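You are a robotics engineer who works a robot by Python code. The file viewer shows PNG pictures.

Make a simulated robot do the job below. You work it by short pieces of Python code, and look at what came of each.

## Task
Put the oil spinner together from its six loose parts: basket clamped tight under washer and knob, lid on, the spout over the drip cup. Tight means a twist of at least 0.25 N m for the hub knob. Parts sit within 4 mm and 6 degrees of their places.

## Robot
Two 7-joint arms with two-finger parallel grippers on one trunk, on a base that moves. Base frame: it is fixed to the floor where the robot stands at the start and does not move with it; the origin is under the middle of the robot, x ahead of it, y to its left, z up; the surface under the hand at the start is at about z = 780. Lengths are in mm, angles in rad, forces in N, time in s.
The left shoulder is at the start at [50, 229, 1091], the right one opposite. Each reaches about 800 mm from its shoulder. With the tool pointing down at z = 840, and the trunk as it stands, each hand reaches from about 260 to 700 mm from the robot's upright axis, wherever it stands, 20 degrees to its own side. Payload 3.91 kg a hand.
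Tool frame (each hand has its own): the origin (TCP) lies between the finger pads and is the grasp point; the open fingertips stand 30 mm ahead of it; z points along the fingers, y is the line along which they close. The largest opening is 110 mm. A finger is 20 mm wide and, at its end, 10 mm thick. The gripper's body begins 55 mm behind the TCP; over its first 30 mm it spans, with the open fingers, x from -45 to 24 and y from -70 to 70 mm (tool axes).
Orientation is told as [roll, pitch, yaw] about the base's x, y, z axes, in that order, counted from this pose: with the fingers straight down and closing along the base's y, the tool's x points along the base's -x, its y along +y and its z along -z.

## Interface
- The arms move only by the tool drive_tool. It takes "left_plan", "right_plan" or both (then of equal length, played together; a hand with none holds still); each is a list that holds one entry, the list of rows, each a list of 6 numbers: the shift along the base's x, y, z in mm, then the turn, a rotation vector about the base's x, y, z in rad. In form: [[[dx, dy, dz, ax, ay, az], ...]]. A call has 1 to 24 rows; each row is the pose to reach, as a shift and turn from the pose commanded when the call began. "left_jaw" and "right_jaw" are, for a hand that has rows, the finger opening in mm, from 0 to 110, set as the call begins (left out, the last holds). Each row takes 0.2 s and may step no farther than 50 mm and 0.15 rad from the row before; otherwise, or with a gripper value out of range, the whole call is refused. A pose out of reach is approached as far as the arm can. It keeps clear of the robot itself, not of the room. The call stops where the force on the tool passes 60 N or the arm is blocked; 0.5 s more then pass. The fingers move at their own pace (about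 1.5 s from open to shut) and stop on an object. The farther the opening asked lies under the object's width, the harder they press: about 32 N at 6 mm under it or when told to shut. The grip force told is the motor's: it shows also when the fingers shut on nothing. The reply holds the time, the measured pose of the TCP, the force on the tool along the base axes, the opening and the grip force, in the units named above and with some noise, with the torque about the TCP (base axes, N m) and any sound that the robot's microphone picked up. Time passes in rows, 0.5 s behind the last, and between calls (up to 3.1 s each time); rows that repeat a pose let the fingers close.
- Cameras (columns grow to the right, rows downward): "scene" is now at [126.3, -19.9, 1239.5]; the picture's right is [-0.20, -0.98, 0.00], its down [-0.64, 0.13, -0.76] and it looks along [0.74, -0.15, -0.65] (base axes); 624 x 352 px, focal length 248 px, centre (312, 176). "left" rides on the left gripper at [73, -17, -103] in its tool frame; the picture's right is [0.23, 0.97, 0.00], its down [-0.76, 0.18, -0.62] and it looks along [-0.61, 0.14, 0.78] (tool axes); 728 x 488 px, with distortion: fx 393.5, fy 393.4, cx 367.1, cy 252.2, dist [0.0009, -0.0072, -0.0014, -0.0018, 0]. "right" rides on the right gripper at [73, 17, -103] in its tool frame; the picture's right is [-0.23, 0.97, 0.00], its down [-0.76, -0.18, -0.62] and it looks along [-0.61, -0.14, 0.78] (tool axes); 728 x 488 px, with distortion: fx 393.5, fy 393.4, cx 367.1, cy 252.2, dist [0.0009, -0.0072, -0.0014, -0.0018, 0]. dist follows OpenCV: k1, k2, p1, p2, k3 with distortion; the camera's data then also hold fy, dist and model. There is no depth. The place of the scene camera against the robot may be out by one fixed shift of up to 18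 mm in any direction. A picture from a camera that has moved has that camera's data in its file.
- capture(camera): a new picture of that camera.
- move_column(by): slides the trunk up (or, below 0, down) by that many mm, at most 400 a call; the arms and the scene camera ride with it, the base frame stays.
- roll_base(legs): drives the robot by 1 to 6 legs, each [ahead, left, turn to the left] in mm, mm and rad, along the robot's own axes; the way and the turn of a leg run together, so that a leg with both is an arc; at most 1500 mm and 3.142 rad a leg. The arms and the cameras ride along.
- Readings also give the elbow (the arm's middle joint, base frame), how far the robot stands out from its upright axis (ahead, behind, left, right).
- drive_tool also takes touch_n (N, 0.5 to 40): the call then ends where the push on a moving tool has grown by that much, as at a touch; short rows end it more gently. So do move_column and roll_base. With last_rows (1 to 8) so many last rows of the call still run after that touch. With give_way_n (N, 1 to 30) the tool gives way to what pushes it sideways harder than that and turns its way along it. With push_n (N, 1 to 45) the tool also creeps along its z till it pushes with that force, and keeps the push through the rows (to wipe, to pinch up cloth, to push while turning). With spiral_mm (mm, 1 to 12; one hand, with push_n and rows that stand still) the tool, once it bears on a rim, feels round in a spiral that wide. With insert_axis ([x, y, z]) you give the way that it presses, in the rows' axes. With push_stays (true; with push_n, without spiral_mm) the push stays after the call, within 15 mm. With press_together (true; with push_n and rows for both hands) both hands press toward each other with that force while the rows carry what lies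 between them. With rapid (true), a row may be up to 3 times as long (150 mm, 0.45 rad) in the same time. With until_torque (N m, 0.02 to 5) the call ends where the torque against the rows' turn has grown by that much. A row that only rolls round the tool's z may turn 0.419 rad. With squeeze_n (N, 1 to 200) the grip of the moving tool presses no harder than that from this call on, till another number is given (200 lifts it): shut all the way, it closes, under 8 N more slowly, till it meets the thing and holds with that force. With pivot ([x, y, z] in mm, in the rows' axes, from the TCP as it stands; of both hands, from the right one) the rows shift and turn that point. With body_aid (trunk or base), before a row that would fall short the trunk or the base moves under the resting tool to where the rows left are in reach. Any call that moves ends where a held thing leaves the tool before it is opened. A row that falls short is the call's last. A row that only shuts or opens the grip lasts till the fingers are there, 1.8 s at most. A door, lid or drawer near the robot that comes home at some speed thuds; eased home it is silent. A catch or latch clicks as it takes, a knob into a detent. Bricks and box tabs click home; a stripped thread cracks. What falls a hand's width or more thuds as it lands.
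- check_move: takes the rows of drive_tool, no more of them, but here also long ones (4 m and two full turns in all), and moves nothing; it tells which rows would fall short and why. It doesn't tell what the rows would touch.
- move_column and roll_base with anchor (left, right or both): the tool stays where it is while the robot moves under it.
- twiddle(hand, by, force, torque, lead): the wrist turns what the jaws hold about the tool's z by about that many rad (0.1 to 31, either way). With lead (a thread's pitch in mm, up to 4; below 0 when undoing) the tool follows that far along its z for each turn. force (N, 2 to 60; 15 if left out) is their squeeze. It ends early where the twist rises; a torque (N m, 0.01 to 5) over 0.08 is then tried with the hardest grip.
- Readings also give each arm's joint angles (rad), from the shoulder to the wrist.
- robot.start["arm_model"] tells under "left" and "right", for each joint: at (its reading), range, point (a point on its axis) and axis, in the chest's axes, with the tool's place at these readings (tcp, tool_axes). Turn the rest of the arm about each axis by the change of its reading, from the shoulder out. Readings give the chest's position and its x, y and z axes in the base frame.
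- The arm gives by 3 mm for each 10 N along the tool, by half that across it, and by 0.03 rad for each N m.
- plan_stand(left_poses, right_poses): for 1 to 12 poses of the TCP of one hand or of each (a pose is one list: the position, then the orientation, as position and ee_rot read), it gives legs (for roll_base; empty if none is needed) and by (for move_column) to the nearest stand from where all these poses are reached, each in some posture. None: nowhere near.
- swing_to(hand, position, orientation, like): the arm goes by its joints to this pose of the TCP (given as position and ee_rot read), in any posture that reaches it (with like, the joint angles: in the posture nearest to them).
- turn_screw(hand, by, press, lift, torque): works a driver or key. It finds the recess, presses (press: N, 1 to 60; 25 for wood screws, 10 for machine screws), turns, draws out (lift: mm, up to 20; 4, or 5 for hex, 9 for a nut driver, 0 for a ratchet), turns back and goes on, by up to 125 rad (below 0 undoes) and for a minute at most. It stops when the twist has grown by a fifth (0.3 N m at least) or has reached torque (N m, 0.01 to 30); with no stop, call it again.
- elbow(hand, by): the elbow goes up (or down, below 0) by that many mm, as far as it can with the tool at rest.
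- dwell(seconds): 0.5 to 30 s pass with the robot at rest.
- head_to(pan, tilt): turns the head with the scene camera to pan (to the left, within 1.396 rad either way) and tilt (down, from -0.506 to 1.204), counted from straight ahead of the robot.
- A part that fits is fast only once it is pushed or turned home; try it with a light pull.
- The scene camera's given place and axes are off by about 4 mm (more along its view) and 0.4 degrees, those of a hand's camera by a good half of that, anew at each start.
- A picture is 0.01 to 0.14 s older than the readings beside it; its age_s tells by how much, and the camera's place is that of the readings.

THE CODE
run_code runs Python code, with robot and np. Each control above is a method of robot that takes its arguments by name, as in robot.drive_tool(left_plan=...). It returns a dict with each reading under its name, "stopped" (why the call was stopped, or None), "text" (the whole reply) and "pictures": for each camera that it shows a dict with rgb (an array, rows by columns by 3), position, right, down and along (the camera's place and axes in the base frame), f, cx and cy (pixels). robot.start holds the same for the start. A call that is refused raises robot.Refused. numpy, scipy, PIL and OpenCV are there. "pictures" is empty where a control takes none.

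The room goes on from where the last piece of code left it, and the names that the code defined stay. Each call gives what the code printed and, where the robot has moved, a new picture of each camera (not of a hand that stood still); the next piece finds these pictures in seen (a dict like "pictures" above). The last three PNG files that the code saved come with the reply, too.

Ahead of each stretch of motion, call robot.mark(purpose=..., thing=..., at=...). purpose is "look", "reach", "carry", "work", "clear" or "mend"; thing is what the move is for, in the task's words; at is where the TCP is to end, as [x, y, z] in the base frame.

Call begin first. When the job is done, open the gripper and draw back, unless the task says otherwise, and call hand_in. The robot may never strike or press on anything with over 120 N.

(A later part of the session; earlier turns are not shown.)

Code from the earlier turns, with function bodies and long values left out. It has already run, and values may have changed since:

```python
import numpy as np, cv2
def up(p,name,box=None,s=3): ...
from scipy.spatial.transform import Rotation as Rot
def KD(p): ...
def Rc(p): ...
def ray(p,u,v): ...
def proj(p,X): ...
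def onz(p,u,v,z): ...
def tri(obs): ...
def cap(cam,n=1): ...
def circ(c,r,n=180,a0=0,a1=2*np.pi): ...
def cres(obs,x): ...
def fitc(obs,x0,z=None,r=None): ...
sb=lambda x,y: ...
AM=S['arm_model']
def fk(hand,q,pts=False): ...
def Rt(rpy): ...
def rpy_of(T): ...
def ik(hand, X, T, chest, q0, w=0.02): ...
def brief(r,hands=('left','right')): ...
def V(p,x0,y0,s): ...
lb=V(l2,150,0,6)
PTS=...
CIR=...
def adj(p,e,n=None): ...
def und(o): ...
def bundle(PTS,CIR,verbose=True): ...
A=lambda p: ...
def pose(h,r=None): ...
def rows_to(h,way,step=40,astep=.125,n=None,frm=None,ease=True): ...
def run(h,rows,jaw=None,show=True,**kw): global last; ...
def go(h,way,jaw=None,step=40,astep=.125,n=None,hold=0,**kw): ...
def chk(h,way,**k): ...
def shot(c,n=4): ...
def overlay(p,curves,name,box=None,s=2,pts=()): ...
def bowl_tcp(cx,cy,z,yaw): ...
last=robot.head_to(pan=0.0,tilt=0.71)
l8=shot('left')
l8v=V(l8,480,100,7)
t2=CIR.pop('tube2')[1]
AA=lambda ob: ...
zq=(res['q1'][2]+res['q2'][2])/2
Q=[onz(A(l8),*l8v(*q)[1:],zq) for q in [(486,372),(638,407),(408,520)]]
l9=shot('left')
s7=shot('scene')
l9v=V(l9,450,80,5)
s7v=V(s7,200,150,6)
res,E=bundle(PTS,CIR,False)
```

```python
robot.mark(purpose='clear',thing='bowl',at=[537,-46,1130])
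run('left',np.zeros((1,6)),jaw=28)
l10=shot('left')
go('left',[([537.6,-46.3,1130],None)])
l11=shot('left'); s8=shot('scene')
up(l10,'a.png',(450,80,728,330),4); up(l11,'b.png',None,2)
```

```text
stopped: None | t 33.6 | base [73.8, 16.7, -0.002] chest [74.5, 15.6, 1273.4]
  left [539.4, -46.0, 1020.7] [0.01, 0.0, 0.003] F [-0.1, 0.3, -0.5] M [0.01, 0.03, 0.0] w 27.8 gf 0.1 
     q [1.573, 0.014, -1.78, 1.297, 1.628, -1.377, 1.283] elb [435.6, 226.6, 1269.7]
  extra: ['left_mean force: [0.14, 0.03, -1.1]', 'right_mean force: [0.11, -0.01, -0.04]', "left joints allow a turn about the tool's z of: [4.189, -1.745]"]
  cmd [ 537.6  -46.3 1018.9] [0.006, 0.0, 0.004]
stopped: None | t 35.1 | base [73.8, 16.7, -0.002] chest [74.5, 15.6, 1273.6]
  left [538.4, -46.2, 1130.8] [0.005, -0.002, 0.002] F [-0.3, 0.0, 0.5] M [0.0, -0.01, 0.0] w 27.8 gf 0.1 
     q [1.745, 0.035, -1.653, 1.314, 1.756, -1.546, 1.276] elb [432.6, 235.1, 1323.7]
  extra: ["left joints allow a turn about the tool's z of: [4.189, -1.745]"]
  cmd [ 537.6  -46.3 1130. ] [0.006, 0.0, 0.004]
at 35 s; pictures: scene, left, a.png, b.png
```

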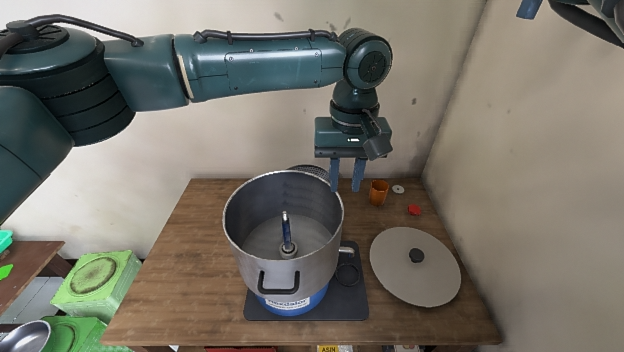

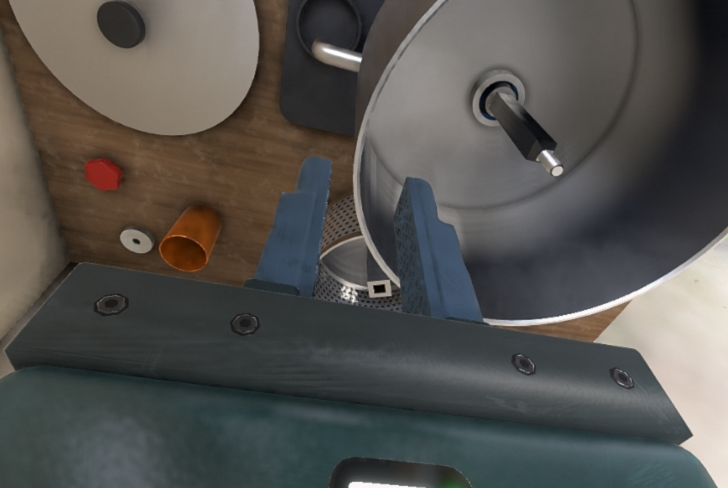

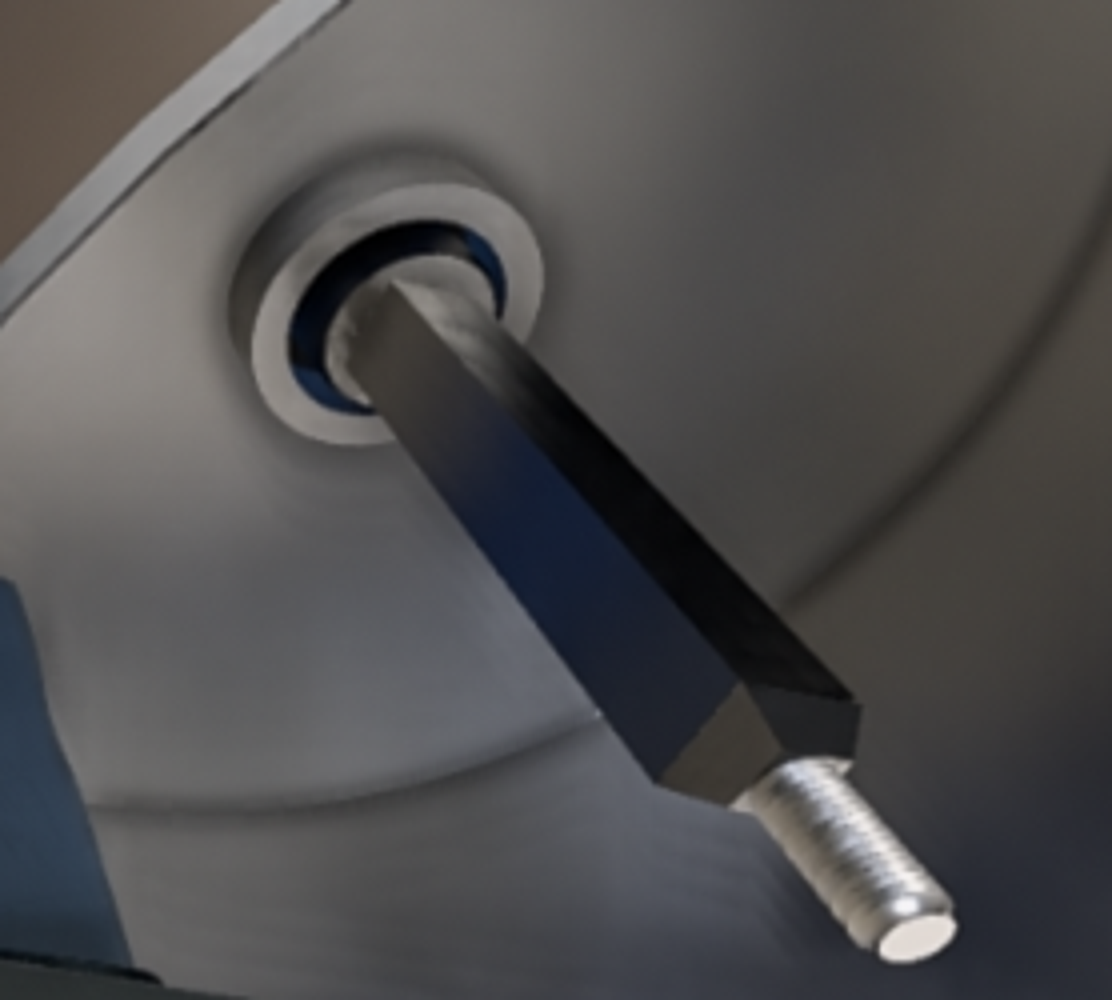

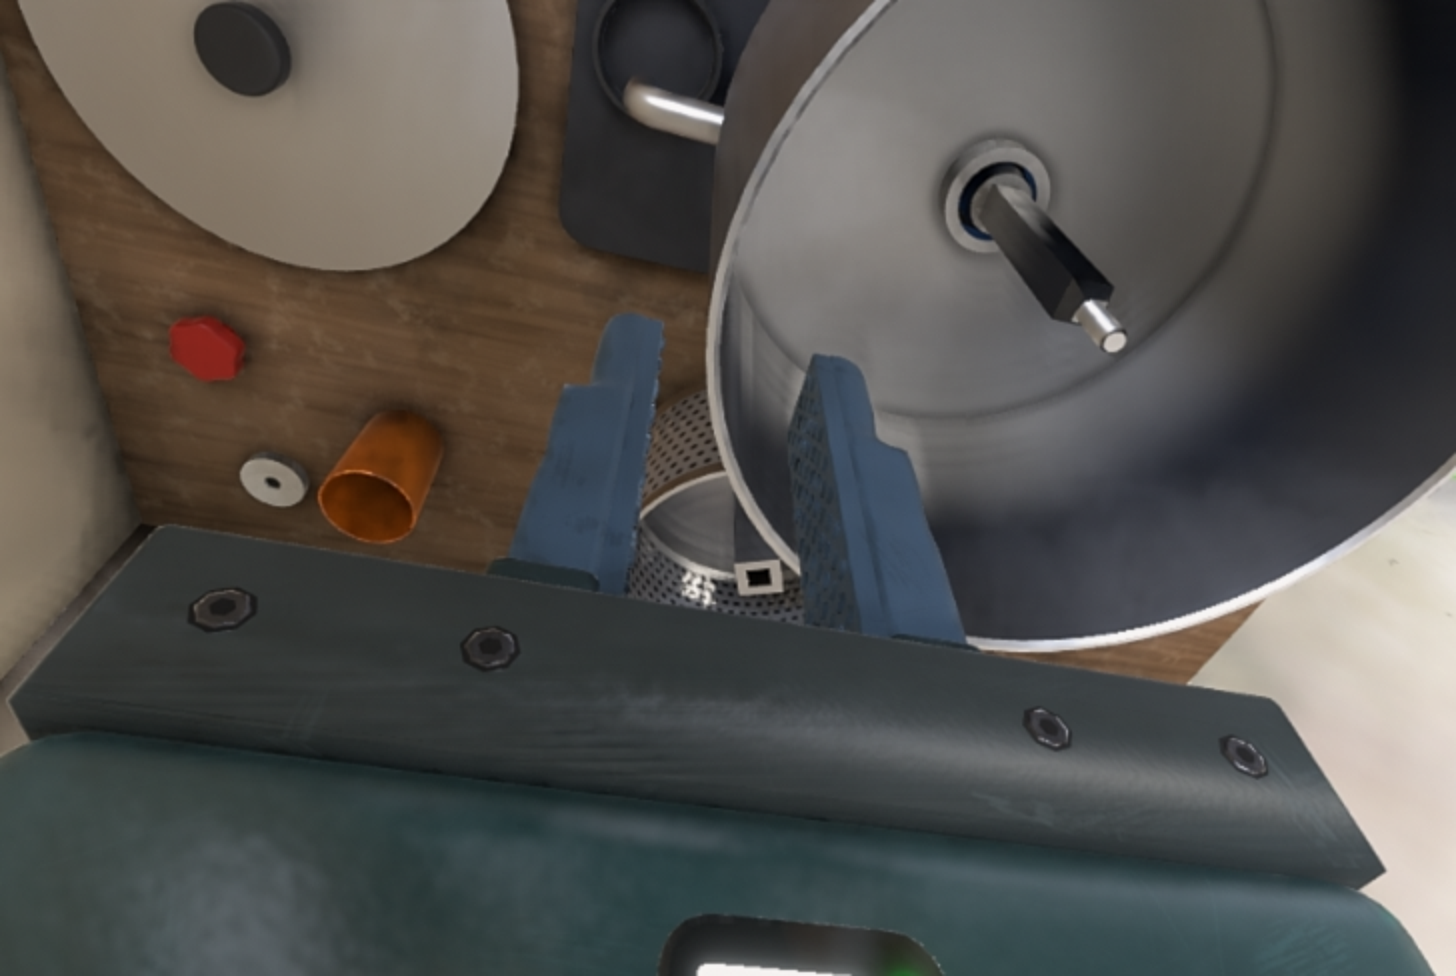

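```python
l11v=V(l11,0,0,2)
PTS['tip'].append(l11v(1114,342)); PTS['hub'].append(l11v(759,577)); PTS['washer'].append(l11v(272,483)); PTS['spout2'].append(l11v(638,100))
CIR['rim3']=([538,67,1045,113],[l11v(*q) for q in [(880,5),(800,100),(740,215),(713,350),(732,470),(785,555),(980,645),(1150,630),(1300,577),(1440,480)]]+[s7v(*q) for q in [(138,410),(200,270),(330,168),(500,126),(660,145),(770,555),(640,635),(480,660),(330,638),(190,545)]])
res,E=bundle(PTS,CIR,False)
for k in ['tip','hub','washer','knob','spout2','ring','rim3','cup']:print(k,res[k])
def jac(hand,q):
    m=AM[hand];Rm=np.eye(3);t=np.zeros(3);PP=[];AX=[]
    for i in range(7):
        a=np.array(m['axis'][i]);a=a/np.linalg.norm(a);p=np.array(m['point'][i])
        PP.append(Rm@p+t);AX.append(Rm@a)
        Ri=cv2.Rodrigues(a*(q[i]-m['at'][i]))[0];t=t+Rm@(p-Ri@p);Rm=Rm@Ri
    X=Rm@np.array(m['tcp'])+t;T=Rm@np.array(m['tool_axes']).T
    AX=np.array(AX);PP=np.array(PP)
    return X,T,np.r_[np.cross(AX,X-PP).T/1000,AX.T],PP
def track(hand,q,ch,X,T,N=25):
    C=Rot.from_euler('z',ch[3]).as_matrix();Xl=C.T@(np.array(X,float)-ch[:3]);Tl=C.T@T
    x0,t0,_,_=jac(hand,q);rv=cv2.Rodrigues(Tl@t0.T)[0].ravel();rg=np.array(AM[hand]['range']);q=np.array(q,float);log=[]
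    for s in np.linspace(0,1,N+1)[1:]:
        xt=x0+s*(Xl-x0);tt=cv2.Rodrigues(rv*s)[0]@t0
        for it in range(3):
            x,t,J,PP=jac(hand,q);e=np.r_[(xt-x)/1000,cv2.Rodrigues(tt@t.T)[0].ravel()]
            dq=J.T@np.linalg.solve(J@J.T+1e-5*np.eye(6),e)
            bad=((q+dq)<rg[:,0])|((q+dq)>rg[:,1])
            if bad.any():
                J[:,bad]=0;dq=J.T@np.linalg.solve(J@J.T+1e-4*np.eye(6),e)
            q=np.clip(q+dq,rg[:,0],rg[:,1])
        x,t,J,PP=jac(hand,q);log.append(np.r_[np.linalg.norm(xt-x),C@PP[3]+ch[:3],np.minimum(q-rg[:,0],rg[:,1]-q).min()])
    return q,np.array(log)
def tilt(yaw,t): return [0,-t,yaw]
SEQ=[('hub',[795,34,872],[0,0,.35]),('up',[780,30,1130],[0,0,.3]),('sp hi',[539,68,1160],[0,0,.02]),('sp lo',[539,68,1007],[0,0,.02]),('up',[539,68,1105],[0,0,0]),('v',[720,-160,1080],[0,0,0]),('wash hi',[863,-302,920],tilt(-.2,.15)),('wash',[863,-302,810],tilt(-.2,.15)),('v',[800,-230,1000],tilt(-.1,.15)),('sp',[535,68,1100],tilt(0,.15)),('sp',[535,68,1045],tilt(0,.15)),('up',[539,68,1105],[0,0,0]),('knob hi',[759,-325,950],[0,0,0]),('knob',[759,-325,815],[0,0,0]),('v',[700,-220,1060],[0,0,0]),('sp',[539,68,1100],[0,0,0]),('v',[560,-200,1080],[0,0,0]),('lid',[575,-267,830],[0,0,0]),('lid up',[575,-240,1120],[0,0,0]),('sp',[539,68,1120],[0,0,0])]
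def postures(hand,X,T,ch,n=60):
    rg=np.array(AM[hand]['range']);rs=np.random.RandomState(0);out=[]
    C=Rot.from_euler('z',ch[3]).as_matrix()
    for i in range(n):
        q,e=ik(hand,X,T,ch,rs.uniform(rg[:,0],rg[:,1]),w=.002)
        if e<.5: out.append((q,C@fk(hand,q,True)[2][3]+ch[:3]))
    return out
ch=np.array([77,-70,1200,1.0])
for q,el in sorted(postures('right',[795,34,960],Rt([0,0,.35]),ch),key=lambda a:a[0][2]): print(q,el)
```

```text
tip [ 538.99   68.07 1033.16]
hub [794.7   33.89 878.22]
washer [ 868.02 -303.15  784.78]
knob [ 759.17 -324.96  799.69]
spout2 [536.42 -78.96 904.65]
ring [539.45 -81.13 789.64  30.97]
rim3 [ 539.1    68.02 1047.21  113.95]
cup [ 815.15 -212.91  852.27   28.48]
[ 2.01  1.09 -2.48  1.15  1.99 -1.2   0.54] [ 602.36 -173.73 1250.74]
[ 1.74  1.18 -2.02  1.15  1.75 -1.34  0.58] [ 604.65 -189.53 1214.92]
[ 1.59  1.2  -1.78  1.15 -1.49  1.4  -2.55] [ 604.5  -193.5  1198.72]
[ 1.58  1.2  -1.76  1.15 -1.49  1.41 -2.55] [ 604.45 -193.78 1197.21]
[ 1.42  1.2  -1.52  1.15  1.56 -1.47  0.59] [ 603.61 -195.79 1181.3 ]
[ 1.37  1.2  -1.45  1.15 -1.61  1.48 -2.55] [ 603.26 -196.08 1176.83]
[ 1.29  1.2  -1.33  1.15 -1.66  1.51 -2.55] [ 602.49 -196.26 1168.5 ]
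[ 1.18  1.18 -1.16  1.15 -1.72  1.56 -2.56] [ 601.13 -195.76 1156.78]
[ 0.98  1.13 -0.82  1.15 -1.88  1.66 -2.58] [ 596.82 -191.3  1130.35]
[ 0.84  1.05 -0.53  1.15  1.1  -1.76  0.52] [ 590.49 -181.49 1103.62]
[ 0.83  1.04 -0.5   1.15 -2.06  1.77 -2.63] [ 589.75 -180.23 1101.03]
[ 0.81  1.02 -0.46  1.15  1.05 -1.78  0.51] [ 588.48 -177.95 1096.73]
[ 0.81  1.02 -0.45  1.15 -2.1   1.79 -2.64] [ 588.05 -177.2  1095.35]
[ 0.79  1.   -0.4   1.15  1.   -1.81  0.49] [ 586.37 -174.07 1090.08]
[ 0.79  0.99 -0.39  1.15  1.   -1.81  0.49] [ 586.34 -174.01 1089.99]
[ 0.79  0.99 -0.38  1.15 -2.15  1.81 -2.66] [ 585.78 -172.99 1088.34]
[ 0.78  0.98 -0.37  1.15  0.98 -1.82  0.48] [ 585.43 -172.3  1087.3 ]
[ 0.73  0.84 -0.08  1.15 -2.43  1.94 -2.77] [ 572.56 -145.85 1057.31]
[-0.96  2.34  0.03  1.15 -0.56  0.96 -2.84] [ 585.58 -113.39 1307.59]
[ 0.73  0.75  0.05  1.15  0.55 -1.99  0.3 ] [ 564.48 -127.62 1044.42]
[ 0.73  0.75  0.06  1.15 -2.6   1.99 -2.85] [ 564.07 -126.69 1043.85]
[ 0.73  0.74  0.07  1.15  0.52 -1.99  0.29] [ 563.37 -125.04 1042.94]
[-0.96  2.31  0.07  1.15  2.52 -0.98  0.33] [ 587.59 -119.69 1304.18]
[ 0.73  0.71  0.11  1.15  0.47 -2.01  0.26] [ 560.53 -118.35 1039.45]
[-0.99  2.2   0.28  1.15  2.29 -1.06  0.44] [ 595.18 -145.01 1285.79]
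[-0.99  2.2   0.28  1.15 -0.86  1.06 -2.7 ] [ 595.3  -145.44 1285.41]
[-1.01  2.16  0.35  1.15  2.22 -1.09  0.46] [ 597.17 -152.24 1278.8 ]
[-1.02  2.15  0.39  1.15  2.19 -1.1   0.47] [ 597.94 -155.13 1275.73]
[-1.07  2.1   0.52  1.15  2.08 -1.15  0.51] [ 600.55 -165.54 1263.07]
[0.99 0.25 0.84 1.15 2.52 1.97 2.82] [ 512.34   13.71 1049.51]
[ 1.    0.25  0.85  1.15 -0.63 -1.96 -0.32] [ 511.99   14.89 1050.31]
[ 1.07  0.2   0.97  1.15 -0.79 -1.9  -0.4 ] [ 506.58   33.37 1065.07]
[1.09 0.18 1.01 1.15 2.31 1.89 2.73] [ 505.25   38.18 1069.77]
[1.18 0.14 1.15 1.15 2.14 1.81 2.66] [ 501.     55.24 1090.69]
[1.22 0.12 1.21 1.15 2.06 1.76 2.64] [ 499.59   61.88 1101.37]
[ 1.4   0.08  1.5   1.15 -1.38 -1.58 -0.57] [ 497.86   79.83 1150.56]
[1.45 0.08 1.56 1.15 1.69 1.54 2.57] [ 498.4    81.64 1162.85]
[1.48 0.08 1.61 1.15 1.64 1.5  2.56] [ 498.99   82.31 1171.24]
[ 1.56  0.09  1.73  1.15 -1.63 -1.42 -0.58] [ 501.39   81.9  1193.55]
[1.58 0.09 1.76 1.15 1.49 1.4  2.56] [ 502.03   81.43 1198.19]
[1.6  0.09 1.79 1.15 1.45 1.38 2.57] [ 503.03   80.5  1204.73]
[1.62 0.1  1.82 1.15 1.42 1.36 2.57] [ 503.77   79.71 1209.19]
[1.7  0.12 1.94 1.15 1.29 1.28 2.59] [ 508.28   73.6  1231.41]
[1.97 0.3  2.4  1.15 0.7  1.   2.78] [ 533.95   22.82 1298.79]
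[1.97 0.31 2.4  1.15 0.69 1.   2.79] [ 534.4   21.8 1299.5]
at 35 s; pictures: none, as the robot has not moved
```

```python
qr=np.array(last['right_joint angles'])
def swingsim(q0,q1,ch,pr=False):
    C=Rot.from_euler('z',ch[3]).as_matrix();a=fk('right',q0)[0];b=fk('right',q1)[0];d=(b-a)/np.linalg.norm(b-a);mx=0
    for s in np.linspace(0,1,11):
        X,T,PP=fk('right',q0+s*(q1-q0),True);t=np.clip((X-a)@d,0,np.linalg.norm(b-a));dev=np.linalg.norm(X-a-t*d);mx=max(mx,dev)
        if pr:print(C@X+ch[:3],C@PP[3]+ch[:3],round(dev))
    return mx
for ch in [np.array([77,-70,1200,1.0]),np.array([77,-60,1150,.9])]:
  for seed in [[1.0,1.13,-.82,1.15,1.26,-1.66,.56],[1.42,1.2,-1.52,1.15,1.56,-1.47,.59],[1.8,1.18,-2.15,1.15,1.8,-1.3,.58]]:
    q,e=ik('right',[795,34,960],Rt([0,0,.35]),ch,np.array(seed))
    print('---',ch,q,'swing dev',swingsim(qr,q,ch))
    for nm,X,o in SEQ:
        q,lg=track('right',q,ch,X,Rt(o),12)
        if nm not in('v','up'):print('  %-8s err %.1f'%(nm,lg[:,0].max()),'elb',lg[-1,1:4].round(),'miny %.0f marg %.2f'%(lg[:,2].min(),lg[:,4].min()),q)
```

```text
.0 elb [ 523. -364. 1188.] miny -402 marg 0.26 [ 1.55  1.8  -2.31  1.17  1.93 -0.89  0.24]
  sp       err 0.0 elb [ 601. -212. 1199.] miny -406 marg 0.14 [ 1.5   1.25 -1.17  2.1   1.72 -1.87  1.86]
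  lid      err 0.0 elb [ 391. -447. 1175.] miny -453 marg 0.17 [ 1.63  2.32 -2.24  2.05  1.21 -1.05  0.85]
  lid up   err 0.0 elb [ 374. -451. 1235.] miny -456 marg 0.12 [ 1.45  2.38 -1.12  2.2   1.86 -1.8   0.87]
  sp       err 0.0 elb [ 604. -198. 1185.] miny -445 marg 0.01 [ 1.36  1.2  -0.93  2.07  1.72 -1.99  1.88]
--- [  77.  -70. 1200.    1.] [ 1.42  1.2  -1.52  1.15  1.56 -1.47  0.59] swing dev 274.68708526506225
  hub      err 0.0 elb [ 603. -178. 1153.] miny -195 marg 0.56 [ 1.25  1.13 -1.56  1.04  1.6  -1.26  0.55]
  sp hi    err 0.0 elb [ 601. -203. 1234.] miny -223 marg 0.05 [ 1.81  1.21 -1.33  2.01  1.86 -1.95  1.85]
  sp lo    err 0.0 elb [ 598. -227. 1196.] miny -227 marg 0.09 [ 1.52  1.31 -1.52  2.14  1.56 -1.58  1.82]
  wash hi  err 0.0 elb [ 549. -333. 1193.] miny -376 marg 0.24 [ 1.57  1.68 -1.95  0.91  1.75 -1.13  0.42]
  wash     err 0.0 elb [ 583. -264. 1159.] miny -329 marg 0.29 [ 1.15  1.39 -2.27  0.62  2.55 -0.8   0.13]
  sp       err 0.0 elb [ 600. -211. 1228.] miny -381 marg 0.19 [ 1.8   1.25 -1.5   2.19  1.65 -1.81  1.93]
  sp       err 0.0 elb [ 600. -217. 1213.] miny -217 marg 0.20 [ 1.69  1.27 -1.58  2.23  1.52 -1.69  1.94]
  knob hi  err 0.0 elb [ 473. -407. 1182.] miny -413 marg 0.22 [ 1.68  2.03 -1.8   1.37  1.55 -1.43  0.35]
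  knob     err 0.0 elb [ 508. -376. 1163.] miny -406 marg 0.15 [ 1.85  1.88 -2.42  1.17  1.73 -1.01  0.28]
  sp       err 0.0 elb [ 600. -217. 1218.] miny -404 marg 0.20 [ 1.7   1.27 -1.4   2.1   1.75 -1.8   1.85]
  lid      err 0.0 elb [ 360. -447. 1129.] miny -452 marg 0.12 [ 1.84  2.43 -2.26  2.05  1.13 -1.23  0.76]
  lid up   err 0.0 elb [ 393. -447. 1189.] miny -455 marg 0.04 [ 1.66  2.32 -1.19  2.2   1.8  -1.97  0.92]
  sp       err 0.0 elb [ 603. -206. 1204.] miny -440 marg 0.05 [ 1.53  1.24 -1.14  2.07  1.76 -1.92  1.87]
--- [  77.  -70. 1200.    1.] [ 1.82  1.16 -2.14  1.15  1.8  -1.31  0.58] swing dev 331.83860328439476
  hub      err 0.0 elb [ 607. -161. 1192.] miny -185 marg 0.42 [ 1.59  1.09 -2.15  1.04  1.89 -1.1   0.52]
  sp hi    err 0.0 elb [ 587. -222. 1286.] miny -236 marg 0.22 [ 2.36  1.2  -1.97  2.01  1.96 -1.76  1.78]
  sp lo    err 0.0 elb [ 596. -224. 1244.] miny -228 marg 0.27 [ 2.08  1.26 -2.16  2.14  1.64 -1.41  1.81]
  wash hi  err 0.0 elb [ 541. -338. 1154.] miny -365 marg 0.05 [ 2.35  1.77 -2.42  0.91  1.45 -1.28  0.42]
  wash     err 0.0 elb [ 587. -256. 1162.] miny -336 marg 0.00 [ 1.28  1.36 -2.52  0.62  2.71 -0.78  0.08]
  sp       err 0.0 elb [ 597. -216. 1245.] miny -378 marg 0.24 [ 1.99  1.25 -1.72  2.19  1.68 -1.75  1.92]
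  sp       err 0.0 elb [ 599. -218. 1230.] miny -218 marg 0.27 [ 1.88  1.27 -1.8   2.23  1.55 -1.63  1.94]
  knob hi  err 0.0 elb [ 470. -405. 1152.] miny -410 marg 0.23 [ 1.9   2.06 -1.87  1.37  1.42 -1.54  0.34]
  knob     err 0.0 elb [ 491. -383. 1128.] miny -405 marg 0.12 [ 2.11  1.99 -2.44  1.17  1.51 -1.15  0.29]
  sp       err 0.0 elb [ 597. -222. 1235.] miny -398 marg 0.13 [ 1.91  1.28 -1.64  2.1   1.78 -1.74  1.84]
  lid      err 0.0 elb [ 343. -442. 1099.] miny -447 marg 0.06 [ 1.95  2.51 -2.26  2.05  1.08 -1.34  0.71]
  lid up   err 0.0 elb [ 391. -448. 1195.] miny -450 marg 0.06 [ 1.63  2.32 -1.18  2.2   1.8  -1.95  0.91]
  sp       err 0.0 elb [ 603. -205. 1201.] miny -441 marg 0.07 [ 1.5   1.23 -1.11  2.07  1.75 -1.93  1.87]
--- [  77.   -60.  1150.     0.9] [ 1.18  0.98 -0.86  1.07  1.19 -1.79  0.53] swing dev 210.77392400309716
  hub      err 0.0 elb [ 584. -181. 1061.] miny -183 marg 0.23 [ 1.02  0.95 -0.88  1.02  1.19 -1.6   0.51]
  sp hi    err 0.0 elb [ 587. -200. 1222.] miny -215 marg 0.00 [ 1.98  1.04 -1.42  1.86  1.94 -1.99  1.8 ]
  sp lo    err 0.0 elb [ 591. -227. 1170.] miny -227 marg 0.05 [ 1.71  1.17 -1.57  2.07  1.68 -1.66  1.79]
  wash hi  err 0.0 elb [ 541. -343. 1146.] miny -373 marg 0.07 [ 1.65  1.58 -1.82  0.91  1.61 -1.3   0.44]
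  wash     err 0.0 elb [ 563. -304. 1126.] miny -342 marg 0.53 [ 1.33  1.42 -2.03  0.73  2.05 -0.95  0.32]
  sp       err 0.0 elb [ 590. -208. 1204.] miny -378 marg 0.12 [ 1.9   1.09 -1.47  2.07  1.75 -1.88  1.89]
  sp       err 0.0 elb [ 592. -216. 1185.] miny -216 marg 0.13 [ 1.8   1.13 -1.54  2.14  1.64 -1.77  1.9 ]
  knob hi  err 0.0 elb [ 472. -413. 1135.] miny -416 marg 0.13 [ 1.72  1.9  -1.68  1.36  1.52 -1.59  0.36]
  knob     err 0.0 elb [ 495. -393. 1132.] miny -413 marg 0.40 [ 1.7   1.8  -2.16  1.24  1.7  -1.13  0.33]
  sp       err 0.0 elb [ 591. -212. 1193.] miny -396 marg 0.05 [ 1.83  1.11 -1.41  1.98  1.84 -1.88  1.82]
  lid      err 0.0 elb [ 370. -461. 1123.] miny -463 marg 0.07 [ 1.67  2.26 -2.08  2.12  1.28 -1.24  0.83]
  lid up   err 0.0 elb [ 398. -451. 1190.] miny -465 marg 0.05 [ 1.4   2.17 -0.91  2.1   1.94 -1.96  0.94]
  sp       err 0.5 elb [ 524. -231. 1339.] miny -443 marg 0.00 [-0.38  2.28  0.6   1.94  2.22 -1.43  1.57]
--- [  77.   -60.  1150.     0.9] [ 1.53  1.06 -1.5   1.07  1.54 -1.59  0.57] swing dev 257.12434267272795
  hub      err 0.0 elb [ 595. -185. 1114.] miny -192 marg 0.43 [ 1.37  1.02 -1.54  1.02  1.55 -1.4   0.55]
  sp hi    err 0.0 elb [ 587. -200. 1222.] miny -214 marg 0.00 [ 1.98  1.04 -1.41  1.86  1.94 -1.99  1.8 ]
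  sp lo    err 0.0 elb [ 591. -227. 1169.] miny -227 marg 0.05 [ 1.71  1.17 -1.57  2.07  1.68 -1.66  1.79]
  wash hi  err 0.0 elb [ 541. -343. 1146.] miny -373 marg 0.08 [ 1.65  1.58 -1.82  0.91  1.61 -1.3   0.44]
  wash     err 0.0 elb [ 563. -304. 1126.] miny -342 marg 0.54 [ 1.33  1.42 -2.03  0.73  2.05 -0.95  0.32]
  sp       err 0.0 elb [ 590. -208. 1203.] miny -378 marg 0.12 [ 1.89  1.09 -1.47  2.07  1.75 -1.88  1.89]
  sp       err 0.0 elb [ 592. -216. 1184.] miny -216 marg 0.13 [ 1.79  1.13 -1.53  2.14  1.64 -1.77  1.9 ]
  knob hi  err 0.0 elb [ 472. -413. 1136.] miny -416 marg 0.13 [ 1.72  1.9  -1.68  1.36  1.52 -1.59  0.36]
  knob     err 0.0 elb [ 495. -393. 1132.] miny -413 marg 0.41 [ 1.7   1.8  -2.16  1.24  1.7  -1.12  0.33]
  sp       err 0.0 elb [ 591. -212. 1193.] miny -396 marg 0.05 [ 1.83  1.11 -1.4   1.98  1.84 -1.88  1.82]
  lid      err 0.0 elb [ 370. -461. 1123.] miny -463 marg 0.07 [ 1.67  2.26 -2.08  2.12  1.28 -1.24  0.83]
  lid up   err 0.0 elb [ 397. -451. 1190.] miny -465 marg 0.05 [ 1.4   2.17 -0.91  2.1   1.94 -1.96  0.94]
  sp       err 0.5 elb [ 524. -231. 1339.] miny -443 marg 0.00 [-0.38  2.28  0.6   1.94  2.22 -1.43  1.58]
--- [  77.   -60.  1150.     0.9] [ 1.87  1.02 -2.1   1.07  1.84 -1.41  0.55] swing dev 317.1039566128065
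  hub      err 0.0 elb [ 598. -171. 1159.] miny -185 marg 0.45 [ 1.68  0.98 -2.11  1.02  1.87 -1.22  0.52]
  sp hi    err 0.0 elb [ 563. -223. 1279.] miny -231 marg 0.20 [ 2.42  1.01 -1.97  1.86  2.08 -1.78  1.69]
  sp lo    err 0.0 elb [ 581. -228. 1229.] miny -230 marg 0.26 [ 2.18  1.11 -2.13  2.07  1.8  -1.45  1.76]
  wash hi  err 0.0 elb [ 541. -343. 1145.] miny -370 marg 0.04 [ 1.98  1.58 -2.14  0.91  1.6  -1.3   0.44]
  wash     err 0.0 elb [ 567. -298. 1134.] miny -342 marg 0.21 [ 1.54  1.39 -2.35  0.73  2.18 -0.92  0.29]
  sp       err 0.0 elb [ 580. -220. 1239.] miny -375 marg 0.18 [ 2.17  1.08 -1.8   2.07  1.82 -1.75  1.86]
  sp       err 0.0 elb [ 584. -222. 1220.] miny -222 marg 0.26 [ 2.08  1.11 -1.86  2.14  1.7  -1.64  1.89]
  knob hi  err 0.0 elb [ 473. -407. 1099.] miny -409 marg 0.12 [ 2.09  1.93 -1.87  1.36  1.36 -1.72  0.35]
  knob     err 0.0 elb [ 480. -399. 1090.] miny -408 marg 0.20 [ 2.16  1.9  -2.37  1.24  1.47 -1.29  0.33]
  sp       err 0.0 elb [ 587. -218. 1211.] miny -392 marg 0.01 [ 1.97  1.11 -1.58  1.98  1.88 -1.82  1.8 ]
  lid      err 0.0 elb [ 370. -461. 1122.] miny -463 marg 0.07 [ 1.67  2.26 -2.08  2.12  1.28 -1.24  0.83]
  lid up   err 0.0 elb [ 398. -451. 1189.] miny -465 marg 0.05 [ 1.4   2.17 -0.91  2.1   1.94 -1.96  0.94]
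  sp       err 0.5 elb [ 525. -231. 1339.] miny -443 marg 0.00 [-0.39  2.28  0.6   1.94  2.21 -1.44  1.58]
at 35 s; pictures: none, as the robot has not moved
```

```python
def at_tip(P,o,d): return (np.array(P,float)-d*Rt(o)[:,2])
ow=tilt(-.45,.21)
SEQ=[('hub',[795,34,872],[0,0,.35]),('up',[780,30,1130],[0,0,.3]),('sp hi',[539,68,1160],[0,0,.02]),('sp lo',[539,68,1007],[0,0,.02]),('up',[539,68,1105],[0,0,0]),('v',[740,-160,1100],[0,0,-.2]),('trunk',1130,0),('wash hi',at_tip([868,-303,860],ow,26),ow),('wash',at_tip([868,-303,783],ow,26),ow),('v',[800,-230,1000],ow),('sp',[535,68,1100],ow),('sp',[535,68,1045],ow),('up',[539,68,1105],[0,0,-.4]),('knob hi',[759,-325,950],[0,0,-.4]),('knob',[759,-325,815],[0,0,-.4]),('v',[700,-220,1060],[0,0,0]),('sp',[539,68,1100],[0,0,0]),('v',[560,-200,1080],[0,0,0]),('lid',[575,-267,830],[0,0,0]),('lid up',[575,-240,1120],[0,0,0]),('sp',[539,68,1120],[0,0,0]),('v',[720,-160,1080],tilt(0,.3)),('cup',[805,-213,850],tilt(0,.7)),('ring',[539,-91,860],tilt(1.4,.7))]
def seqsim(ch,q):
    ch=ch.copy()
    for nm,X,o in SEQ:
        if nm=='trunk': ch[2]=X; continue
        q,lg=track('right',q,ch,X,Rt(o),12)
        if nm not in('v','up'):print('  %-8s err %.1f'%(nm,lg[:,0].max()),'elb',lg[-1,1:4].round(),'miny %.0f marg %.2f'%(lg[:,2].min(),lg[:,4].min()),q)
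for ch in [np.array([77,40,1274,1.05])]:
  for seed in [[.6,1.13,-.6,1.15,1.1,-1.66,.56],[1.0,1.2,-1.3,1.15,1.56,-1.47,.59]]:
    q,e=ik('right',[795,34,980],Rt([0,0,.35]),ch,np.array(seed))
    print('---',ch,q,'swing dev',swingsim(qr,q,ch,True))
    seqsim(ch,q)
print('INWARD')
for ch in [np.array([77,-80,1274,1.3])]:
    q,lg=track('right',qr,ch,[795,34,980],Rt([0,0,.35]));print(q);seqsim(ch,q)
```

```text
[ 590.95  302.2  1391.93] [ 333.44  224.72 1447.86] 0
[ 682.68  284.62 1356.81] [ 401.42  228.74 1412.07] 70
[ 767.88  248.22 1332.62] [ 461.89  218.73 1365.09] 134
[ 836.95  204.28 1323.45] [ 511.94  193.56 1313.38] 190
[ 884.3   170.57 1325.23] [ 550.1   154.06 1263.7 ] 234
[ 910.13  160.09 1322.97] [ 576.23  102.81 1222.23] 256
[ 917.63  170.5  1297.  ] [ 591.28   43.88 1193.98] 251
[ 909.08  182.71 1235.72] [ 597.03  -17.65 1182.34] 219
[ 884.73  171.49 1145.79] [ 595.73  -76.1  1188.77] 167
[ 845.22  121.01 1051.04] [ 589.78 -125.74 1212.71] 94
[795.  34. 980.] [ 581.4  -161.28 1251.54] 0
--- [  77.     40.   1274.      1.05] [ 0.4   1.51 -0.67  1.3   1.59 -1.29  0.46] swing dev 256.2007007873921
  hub      err 0.0 elb [ 580. -135. 1187.] miny -160 marg 0.73 [ 0.36  1.29 -0.73  1.09  1.49 -1.14  0.39]
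  sp hi    err 0.0 elb [ 506. -227. 1401.] miny -227 marg 0.15 [ 0.61  2.08 -0.54  2.36  1.96 -1.38  1.5 ]
  sp lo    err 0.0 elb [ 555. -193. 1346.] miny -225 marg 0.11 [ 0.37  1.85 -0.85  2.36  1.43 -1.06  1.69]
  wash hi  err 0.0 elb [ 547. -218. 1157.] miny -257 marg 0.40 [ 0.93  1.79 -1.68  0.69  2.19 -1.04  0.3 ]
  wash     err 0.0 elb [ 571. -183. 1114.] miny -216 marg 0.14 [ 0.94  1.59 -2.16  0.52  2.72 -0.89  0.12]
  sp       err 0.0 elb [ 439. -202. 1349.] miny -269 marg 0.13 [ 0.44  2.43 -0.2   2.33  2.18 -1.38  1.91]
  sp       err 0.0 elb [ 459. -190. 1344.] miny -202 marg 0.09 [ 0.36  2.39 -0.29  2.43  2.03 -1.22  2.01]
  knob hi  err 0.0 elb [ 466. -286. 1194.] miny -298 marg 0.14 [ 1.14  2.15 -1.58  1.07  1.96 -1.37  0.33]
  knob     err 0.0 elb [ 494. -273. 1138.] miny -286 marg 0.42 [ 1.42  2.   -2.1   0.96  2.05 -1.08  0.27]
  sp       err 0.0 elb [ 468. -224. 1307.] miny -296 marg 0.13 [ 0.54  2.27 -0.29  2.23  2.25 -1.47  1.38]
  lid      err 254.4 elb [ 341. -335. 1086.] miny -339 marg 0.00 [ 1.77  2.56 -1.37  2.3   1.45 -2.01  0.71]
  lid up   err 13.1 elb [ 336. -336. 1177.] miny -339 marg 0.00 [ 1.43  2.57 -0.99  1.87  1.86 -2.01  0.45]
  sp       err 0.0 elb [ 533. -218. 1216.] miny -334 marg 0.01 [ 0.7   1.89 -0.16  2.19  2.12 -1.85  1.61]
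  cup      err 0.0 elb [ 424. -315. 1109.] miny -322 marg 0.21 [ 1.64  2.27 -2.01  1.65  0.98 -0.6   0.79]
  ring     err 0.0 elb [ 348. -322. 1227.] miny -337 marg 0.00 [ 1.13  2.56 -2.08  2.21  2.62 -0.48 -1.75]
[ 590.95  302.2  1391.93] [ 333.44  224.72 1447.86] 0
[ 684.14  270.15 1399.26] [ 397.16  220.63 1429.06] 87
[ 764.57  224.28 1420.54] [ 455.16  206.88 1401.23] 173
[ 821.13  181.98 1453.69] [ 505.25  183.31 1367.95] 247
[ 852.42  164.61 1485.8 ] [ 546.05  150.35 1332.89] 294
[ 866.83  181.75 1493.5 ] [ 576.88  108.91 1299.54] 305
[ 874.68  220.22 1453.35] [ 597.53   60.33 1271.18] 284
[ 879.07  247.84 1357.4 ] [ 608.05    6.44 1250.83] 245
[ 873.32  231.34 1222.48] [ 608.76  -50.3  1241.12] 194
[ 846.93  156.23 1084.4 ] [ 600.17 -106.72 1244.1 ] 116
[795.  34. 980.] [ 583.07 -158.94 1260.92] 0
--- [  77.     40.   1274.      1.05] [ 0.98  1.53 -1.3   1.3   1.64 -1.26  0.46] swing dev 305.31271782413444
  hub      err 0.0 elb [ 592. -123. 1219.] miny -157 marg 0.77 [ 0.83  1.36 -1.4   1.09  1.7  -1.01  0.38]
  sp hi    err 0.0 elb [ 538. -229. 1303.] miny -233 marg 0.15 [ 1.25  1.82 -0.98  2.36  1.83 -1.71  1.61]
  sp lo    err 0.0 elb [ 550. -214. 1301.] miny -233 marg 0.11 [ 1.01  1.78 -1.39  2.36  1.38 -1.23  1.66]
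  wash hi  err 0.0 elb [ 539. -229. 1137.] miny -284 marg 0.45 [ 1.35  1.81 -1.82  0.69  1.89 -1.13  0.35]
  wash     err 0.2 elb [ 569. -186. 1113.] miny -228 marg 0.02 [ 1.38  1.6  -2.55  0.52  2.66 -0.9   0.14]
  sp       err 0.0 elb [ 559. -193. 1188.] miny -300 marg 0.01 [ 0.55  1.75  0.03  2.33  1.93 -2.    2.23]
  sp       err 0.0 elb [ 547. -209. 1193.] miny -209 marg 0.00 [ 0.74  1.82 -0.38  2.43  1.8  -1.8   2.21]
  knob hi  err 0.0 elb [ 461. -295. 1164.] miny -314 marg 0.21 [ 1.35  2.15 -1.56  1.07  1.76 -1.48  0.36]
  knob     err 0.0 elb [ 481. -282. 1112.] miny -295 marg 0.42 [ 1.63  2.06 -2.07  0.96  1.81 -1.19  0.32]
  sp       err 0.0 elb [ 536. -220. 1202.] miny -310 marg 0.17 [ 0.8   1.86 -0.3   2.23  2.07 -1.84  1.62]
  lid      err 254.4 elb [ 341. -335. 1086.] miny -339 marg 0.00 [ 1.77  2.56 -1.37  2.3   1.45 -2.01  0.71]
  lid up   err 13.1 elb [ 336. -336. 1177.] miny -339 marg 0.00 [ 1.43  2.57 -0.99  1.87  1.86 -2.01  0.45]
  sp       err 0.0 elb [ 533. -218. 1216.] miny -334 marg 0.01 [ 0.7   1.89 -0.16  2.19  2.12 -1.85  1.61]
  cup      err 0.0 elb [ 424. -315. 1109.] miny -322 marg 0.21 [ 1.64  2.27 -2.01  1.65  0.98 -0.6   0.79]
  ring     err 0.0 elb [ 348. -322. 1227.] miny -337 marg 0.00 [ 1.13  2.56 -2.08  2.21  2.62 -0.48 -1.75]
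INWARD
[ 1.59  0.44  1.93  1.29 -1.69 -1.22 -0.76]
  hub      err 0.0 elb [ 539.  105. 1203.] miny 105 marg 0.43 [ 1.34  0.51  2.14  1.08 -1.6  -1.08 -0.7 ]
  sp hi    err 0.3 elb [ 279.  130. 1487.] miny 130 marg 0.02 [ 2.4  -0.36  2.    2.29 -2.17 -1.06 -0.32]
  sp lo    err 0.0 elb [ 376.  168. 1429.] miny 134 marg 0.06 [ 2.14 -0.07  2.34  2.29 -1.63 -0.68 -0.68]
  wash hi  err 0.0 elb [ 616. -103. 1186.] miny -103 marg 0.64 [ 2.25  1.21  1.64  1.01 -2.11 -0.94 -0.36]
  wash     err 0.0 elb [ 618. -134. 1150.] miny -134 marg 0.56 [ 2.16  1.36  1.94  0.9  -2.3  -0.77 -0.27]
  sp       err 0.0 elb [ 302.  216. 1100.] miny 17 marg 0.00 [ 1.42 -0.34  0.8   2.24 -1.9  -2.01 -0.19]
  sp       err 0.0 elb [ 285.  208. 1059.] miny 208 marg 0.00 [ 1.28 -0.4   0.88  2.33 -1.74 -1.96 -0.14]
  knob hi  err 0.0 elb [ 619.  -59. 1155.] miny -59 marg 0.07 [ 1.77  1.12  1.47  1.33 -1.67 -1.51 -0.75]
  knob     err 0.0 elb [ 622.  -91. 1134.] miny -91 marg 0.53 [ 1.7   1.23  1.95  1.24 -1.79 -1.11 -0.71]
  sp       err 0.0 elb [ 312.  216. 1160.] miny 73 marg 0.01 [ 1.64 -0.32  1.02  2.16 -1.97 -1.99 -0.65]
  lid      err 0.0 elb [ 607.  -27. 1199.] miny -27 marg 0.23 [ 2.05  0.97  1.76  2.11 -1.5  -0.94 -1.79]
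  lid up   err 0.0 elb [ 549.   56. 1263.] miny -13 marg 0.30 [ 2.09  0.61  0.87  2.05 -2.12 -1.69 -1.54]
  sp       err 0.0 elb [ 312.  214. 1178.] miny 79 marg 0.01 [ 1.7  -0.32  1.01  2.12 -2.02 -2.   -0.64]
  cup      err 0.0 elb [ 594.   36. 1139.] miny 36 marg 0.51 [ 1.66  0.81  2.    1.79 -0.71 -1.03 -1.72]
  ring     err 41.5 elb [ 545.  105. 1082.] miny 39 marg 0.00 [ 1.42  0.53  2.11  2.3  -1.07 -2.01 -3.  ]
at 35 s; pictures: none, as the robot has not moved
```

```python
from scipy.optimize import minimize
ch=np.array([77,5,1274,.92]);C=Rot.from_euler('z',ch[3]).as_matrix()
q1,e=ik('right',[795,34,985],Rt([0,0,.35]),ch,np.array([1.0,1.25,-1.25,1.15,1.5,-1.4,.55]));print(q1,e)
Xa=C@fk('right',qr)[0]+ch[:3];Xb=np.array([795,34,985.])
def cost(qm):
    c=0;prev=Xa;L=0
    for a,b in((qr,qm),(qm,q1)):
        for s in np.linspace(0,1,8)[1:]:
            X,T,J,PP=jac('right',a+s*(b-a));X=C@X+ch[:3];el=C@PP[3]+ch[:3];tip=X+30*C@T[:,2]
            L+=np.linalg.norm(X-prev);prev=X
            c+=max(0,tip[0]-840)**2*.1+max(0,1165-el[2])**2*.1+10*(1+T[2,2])
            dr=np.hypot(tip[0]-539,tip[1]-68);c+=max(0,min(230-dr,1130-tip[2]))**2*.1
    return c+L+20*(np.linalg.norm(qm-qr)**2+np.linalg.norm(qm-q1)**2)/4
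rg=np.array(AM['right']['range'])
s=minimize(cost,[1.35,.55,0,1.2,0,-1.9,-.1],bounds=list(zip(rg[:,0]+.08,rg[:,1]-.08)),options=dict(maxiter=40));qm=s.x;print(qm)
print(swingsim(qr,qm,ch,True));print(swingsim(qm,q1,ch,True))
Xm,Tm=fk('right',qm);print(C@Xm+ch[:3],rpy_of(C@Tm))
SEQ=SEQ[:5]+[('v',[760,-60,1100],[0,0,-.2]),('trunk',1180,0)]+SEQ[7:9]+[('v',[810,-140,1020],ow)]+SEQ[10:13]+[('v',[770,-130,1060],[0,0,-.4]),('knob hi',[759,-325,880],[0,0,-.4]),('knob',[759,-325,815],[0,0,-.4]),('v',[775,-300,920],[0,0,-.4]),('v',[760,-100,1080],[0,0,0]),('sp',[539,68,1100],[0,0,0])]
seqsim(ch,q1)
```

```text
[ 1.09  1.22 -1.21  1.17  1.46 -1.42  0.5 ] 2.4920936473013256e-05
[ 1.06  0.58  0.17  1.01  0.48 -1.93 -0.16]
[ 620.61  198.36 1391.93] [ 355.22  154.92 1447.86] 0
[ 663.07  199.02 1372.22] [ 392.55  156.55 1426.02] 22
[ 704.19  195.67 1354.39] [ 427.31  154.4  1399.74] 43
[ 742.06  189.49 1337.89] [ 458.84  148.07 1370.07] 63
[ 774.93  182.34 1321.76] [ 486.66  137.33 1338.16] 78
[ 801.47  176.09 1304.46] [ 510.45  122.12 1305.21] 89
[ 820.84  171.99 1283.93] [ 530.04  102.56 1272.42] 91
[ 832.57  170.1  1258.  ] [ 545.44   78.91 1240.96] 84
[ 836.43  169.03 1224.95] [ 556.78   51.59 1211.9 ] 67
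[ 832.27  166.19 1184.21] [ 564.31   21.17 1186.23] 39
[ 820.12  158.4  1136.82] [ 568.41  -11.71 1164.82] 0
91.19398781930579
[ 820.12  158.4  1136.82] [ 568.41  -11.71 1164.82] 0
[ 825.61  159.25 1143.66] [ 574.56  -26.64 1170.63] 9
[ 828.64  159.56 1144.72] [ 579.74  -41.91 1176.4 ] 12
[ 829.72  158.3  1139.8 ] [ 583.97  -57.52 1182.14] 10
[ 829.23  154.43 1129.07] [ 587.21  -73.48 1187.84] 10
[ 827.43  146.96 1112.98] [ 589.47  -89.78 1193.52] 12
[ 824.35  135.03 1092.31] [ 590.71 -106.42 1199.21] 15
[ 819.9   118.01 1068.02] [ 590.89 -123.35 1204.92] 16
[ 813.79   95.5  1041.25] [ 589.99 -140.57 1210.7 ] 14
[ 805.64   67.43 1013.18] [ 587.95 -158.01 1216.56] 9
[795.  34. 985.] [ 584.73 -175.61 1222.54] 0
15.7614217257436
[ 820.12  158.4  1136.82] [ 0.25 -0.29  0.69]
  hub      err 0.0 elb [ 581. -142. 1178.] miny -174 marg 0.61 [ 0.92  1.06 -1.26  0.93  1.48 -1.18  0.41]
  sp hi    err 0.0 elb [ 574. -219. 1268.] miny -232 marg 0.17 [ 1.35  1.39 -1.05  2.22  1.73 -1.84  1.74]
  sp lo    err 0.0 elb [ 568. -228. 1244.] miny -231 marg 0.21 [ 1.05  1.41 -1.3   2.22  1.36 -1.43  1.72]
  wash hi  err 0.0 elb [ 544. -271. 1172.] miny -296 marg 0.45 [ 0.99  1.58 -1.55  0.77  1.89 -1.02  0.52]
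  wash     err 0.0 elb [ 562. -233. 1126.] miny -269 marg 0.48 [ 0.8   1.39 -1.64  0.52  2.2  -0.88  0.37]
  sp       err 0.0 elb [ 584. -191. 1202.] miny -304 marg 0.02 [ 1.74  1.29 -1.35  2.26  1.71 -1.98  2.33]
  sp       err 0.0 elb [ 581. -201. 1188.] miny -201 marg 0.03 [ 1.63  1.33 -1.43  2.32  1.56 -1.85  2.33]
  knob hi  err 0.0 elb [ 477. -342. 1173.] miny -343 marg 0.25 [ 1.57  1.9  -1.97  1.14  1.74 -1.21  0.53]
  knob     err 0.0 elb [ 503. -319. 1163.] miny -340 marg 0.24 [ 1.64  1.78 -2.33  1.02  1.96 -0.99  0.45]
  sp       err 0.0 elb [ 575. -216. 1196.] miny -287 marg 0.12 [ 1.72  1.38 -1.33  2.18  1.83 -1.87  1.76]
at 35 s; pictures: none, as the robot has not moved
```

```python
robot.mark(purpose='reach',thing='basket',at=[795,34,872])
last=robot.roll_base(legs=[[0,-9,.92]]); brief(last)
last=robot.head_to(pan=-.92,tilt=0.71)
CMD={h:pose(h) for h in ('left','right')}
r3=shot('right'); s9=shot('scene')
```

```text
stopped: None | t 37.7 | base [76.7, 6.0, 0.929] chest [78.0, 9.0, 1272.8]
  left [401.8, 345.0, 1130.9] [0.002, 0.0, 0.935] F [0.5, -0.2, -0.1] M [-0.02, 0.04, -0.01] w 27.8 gf 0.1 
     q [1.744, 0.037, -1.653, 1.316, 1.756, -1.546, 1.274] elb [114.7, 425.6, 1324.9]
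  right [618.1, 207.8, 1391.7] [-0.002, 0.001, 0.933] F [0.2, -0.1, -0.6] M [-0.03, -0.02, -0.02] w 110.1 gf 0.1 
     q [2.204, -0.389, 1.599, 1.115, -2.033, -2.005, -0.824] elb [354.5, 158.3, 1446.0]
at 39 s; pictures: scene, right, left
```

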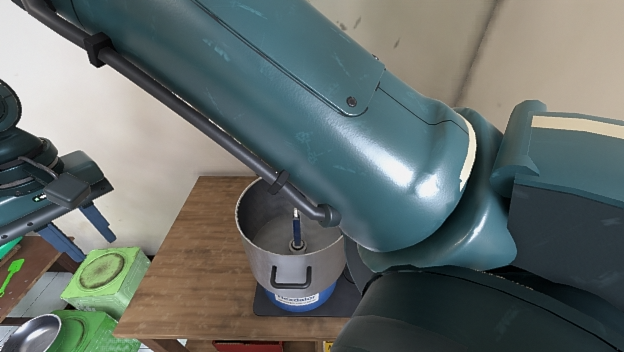

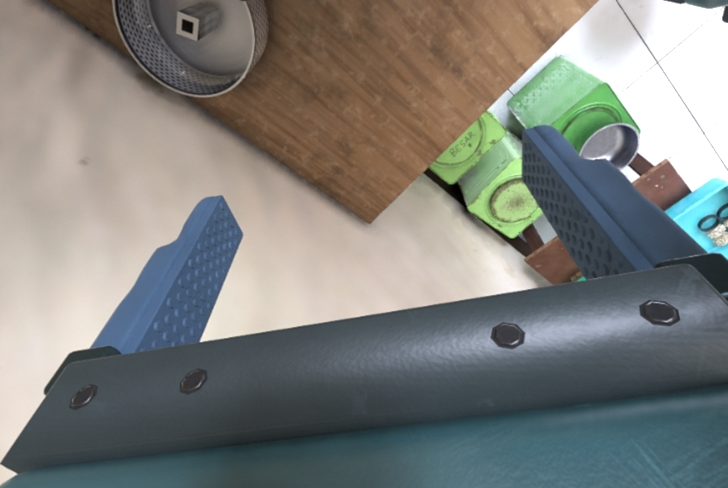

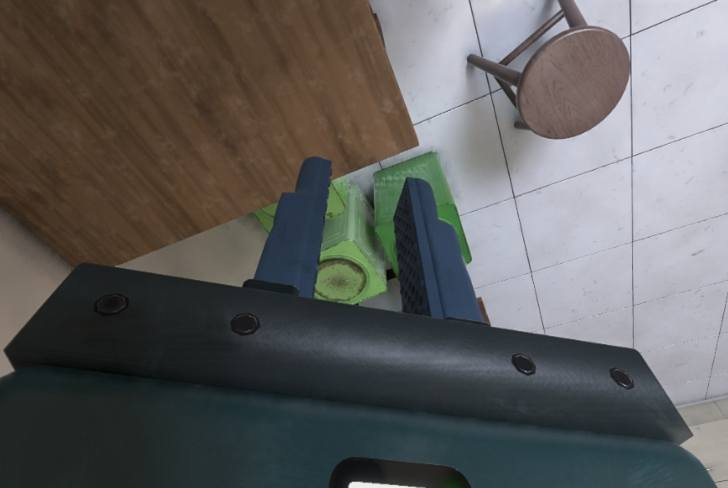

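```python
print('hub predicted',proj(A(r3),res['hub']),'tip',proj(A(s9),res['tip']))
def chest(r=None):
    r=r or last; return np.r_[r['chest position'],r['robot x, y, heading'][2]]
ch=chest();C=Rot.from_euler('z',ch[3]).as_matrix()
Xm,Tm=fk('right',qm)
last=robot.swing_to(hand='right',position=(C@Xm+ch[:3]).tolist(),orientation=rpy_of(C@Tm).tolist(),like=qm.tolist()); brief(last,('right',))
r4=shot('right')
if not last['stopped'] and np.abs(np.array(last['right_joint angles'])-qm).max()<.3:
    last=robot.swing_to(hand='right',position=[795,34,965],orientation=[0,0,.35],like=q1.tolist()); brief(last,('right',))
    CMD['right']=(np.array([795,34,965.]),Rt([0,0,.35]))
    r5=shot('right'); up(r5,'a.png',None,2.1)
```

```text
hub predicted [[188.29  23.94]] tip [[294.83 208.32]]
stopped: None | t 43.0 | base [76.7, 6.0, 0.929] chest [77.7, 7.3, 1272.0]
  right [820.1, 167.4, 1135.2] [0.247, -0.286, 0.701] F [0.8, 0.8, 0.3] M [0.03, 0.0, -0.02] w 110.1 gf 0.1 
     q [1.061, 0.581, 0.166, 1.009, 0.483, -1.925, -0.162] elb [570.8, -5.4, 1165.2]
stopped: None | t 45.7 | base [76.7, 6.0, 0.929] chest [78.4, 6.3, 1275.5]
  right [796.0, 34.0, 965.0] [0.0, -0.002, 0.348] F [0.0, -0.5, 0.8] M [0.01, 0.02, -0.02] w 110.1 gf 0.0 
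     q [1.005, 1.222, -1.164, 1.159, 1.452, -1.377, 0.492] elb [584.5, -173.4, 1215.8]
at 46 s; pictures: scene, right, a.png
```

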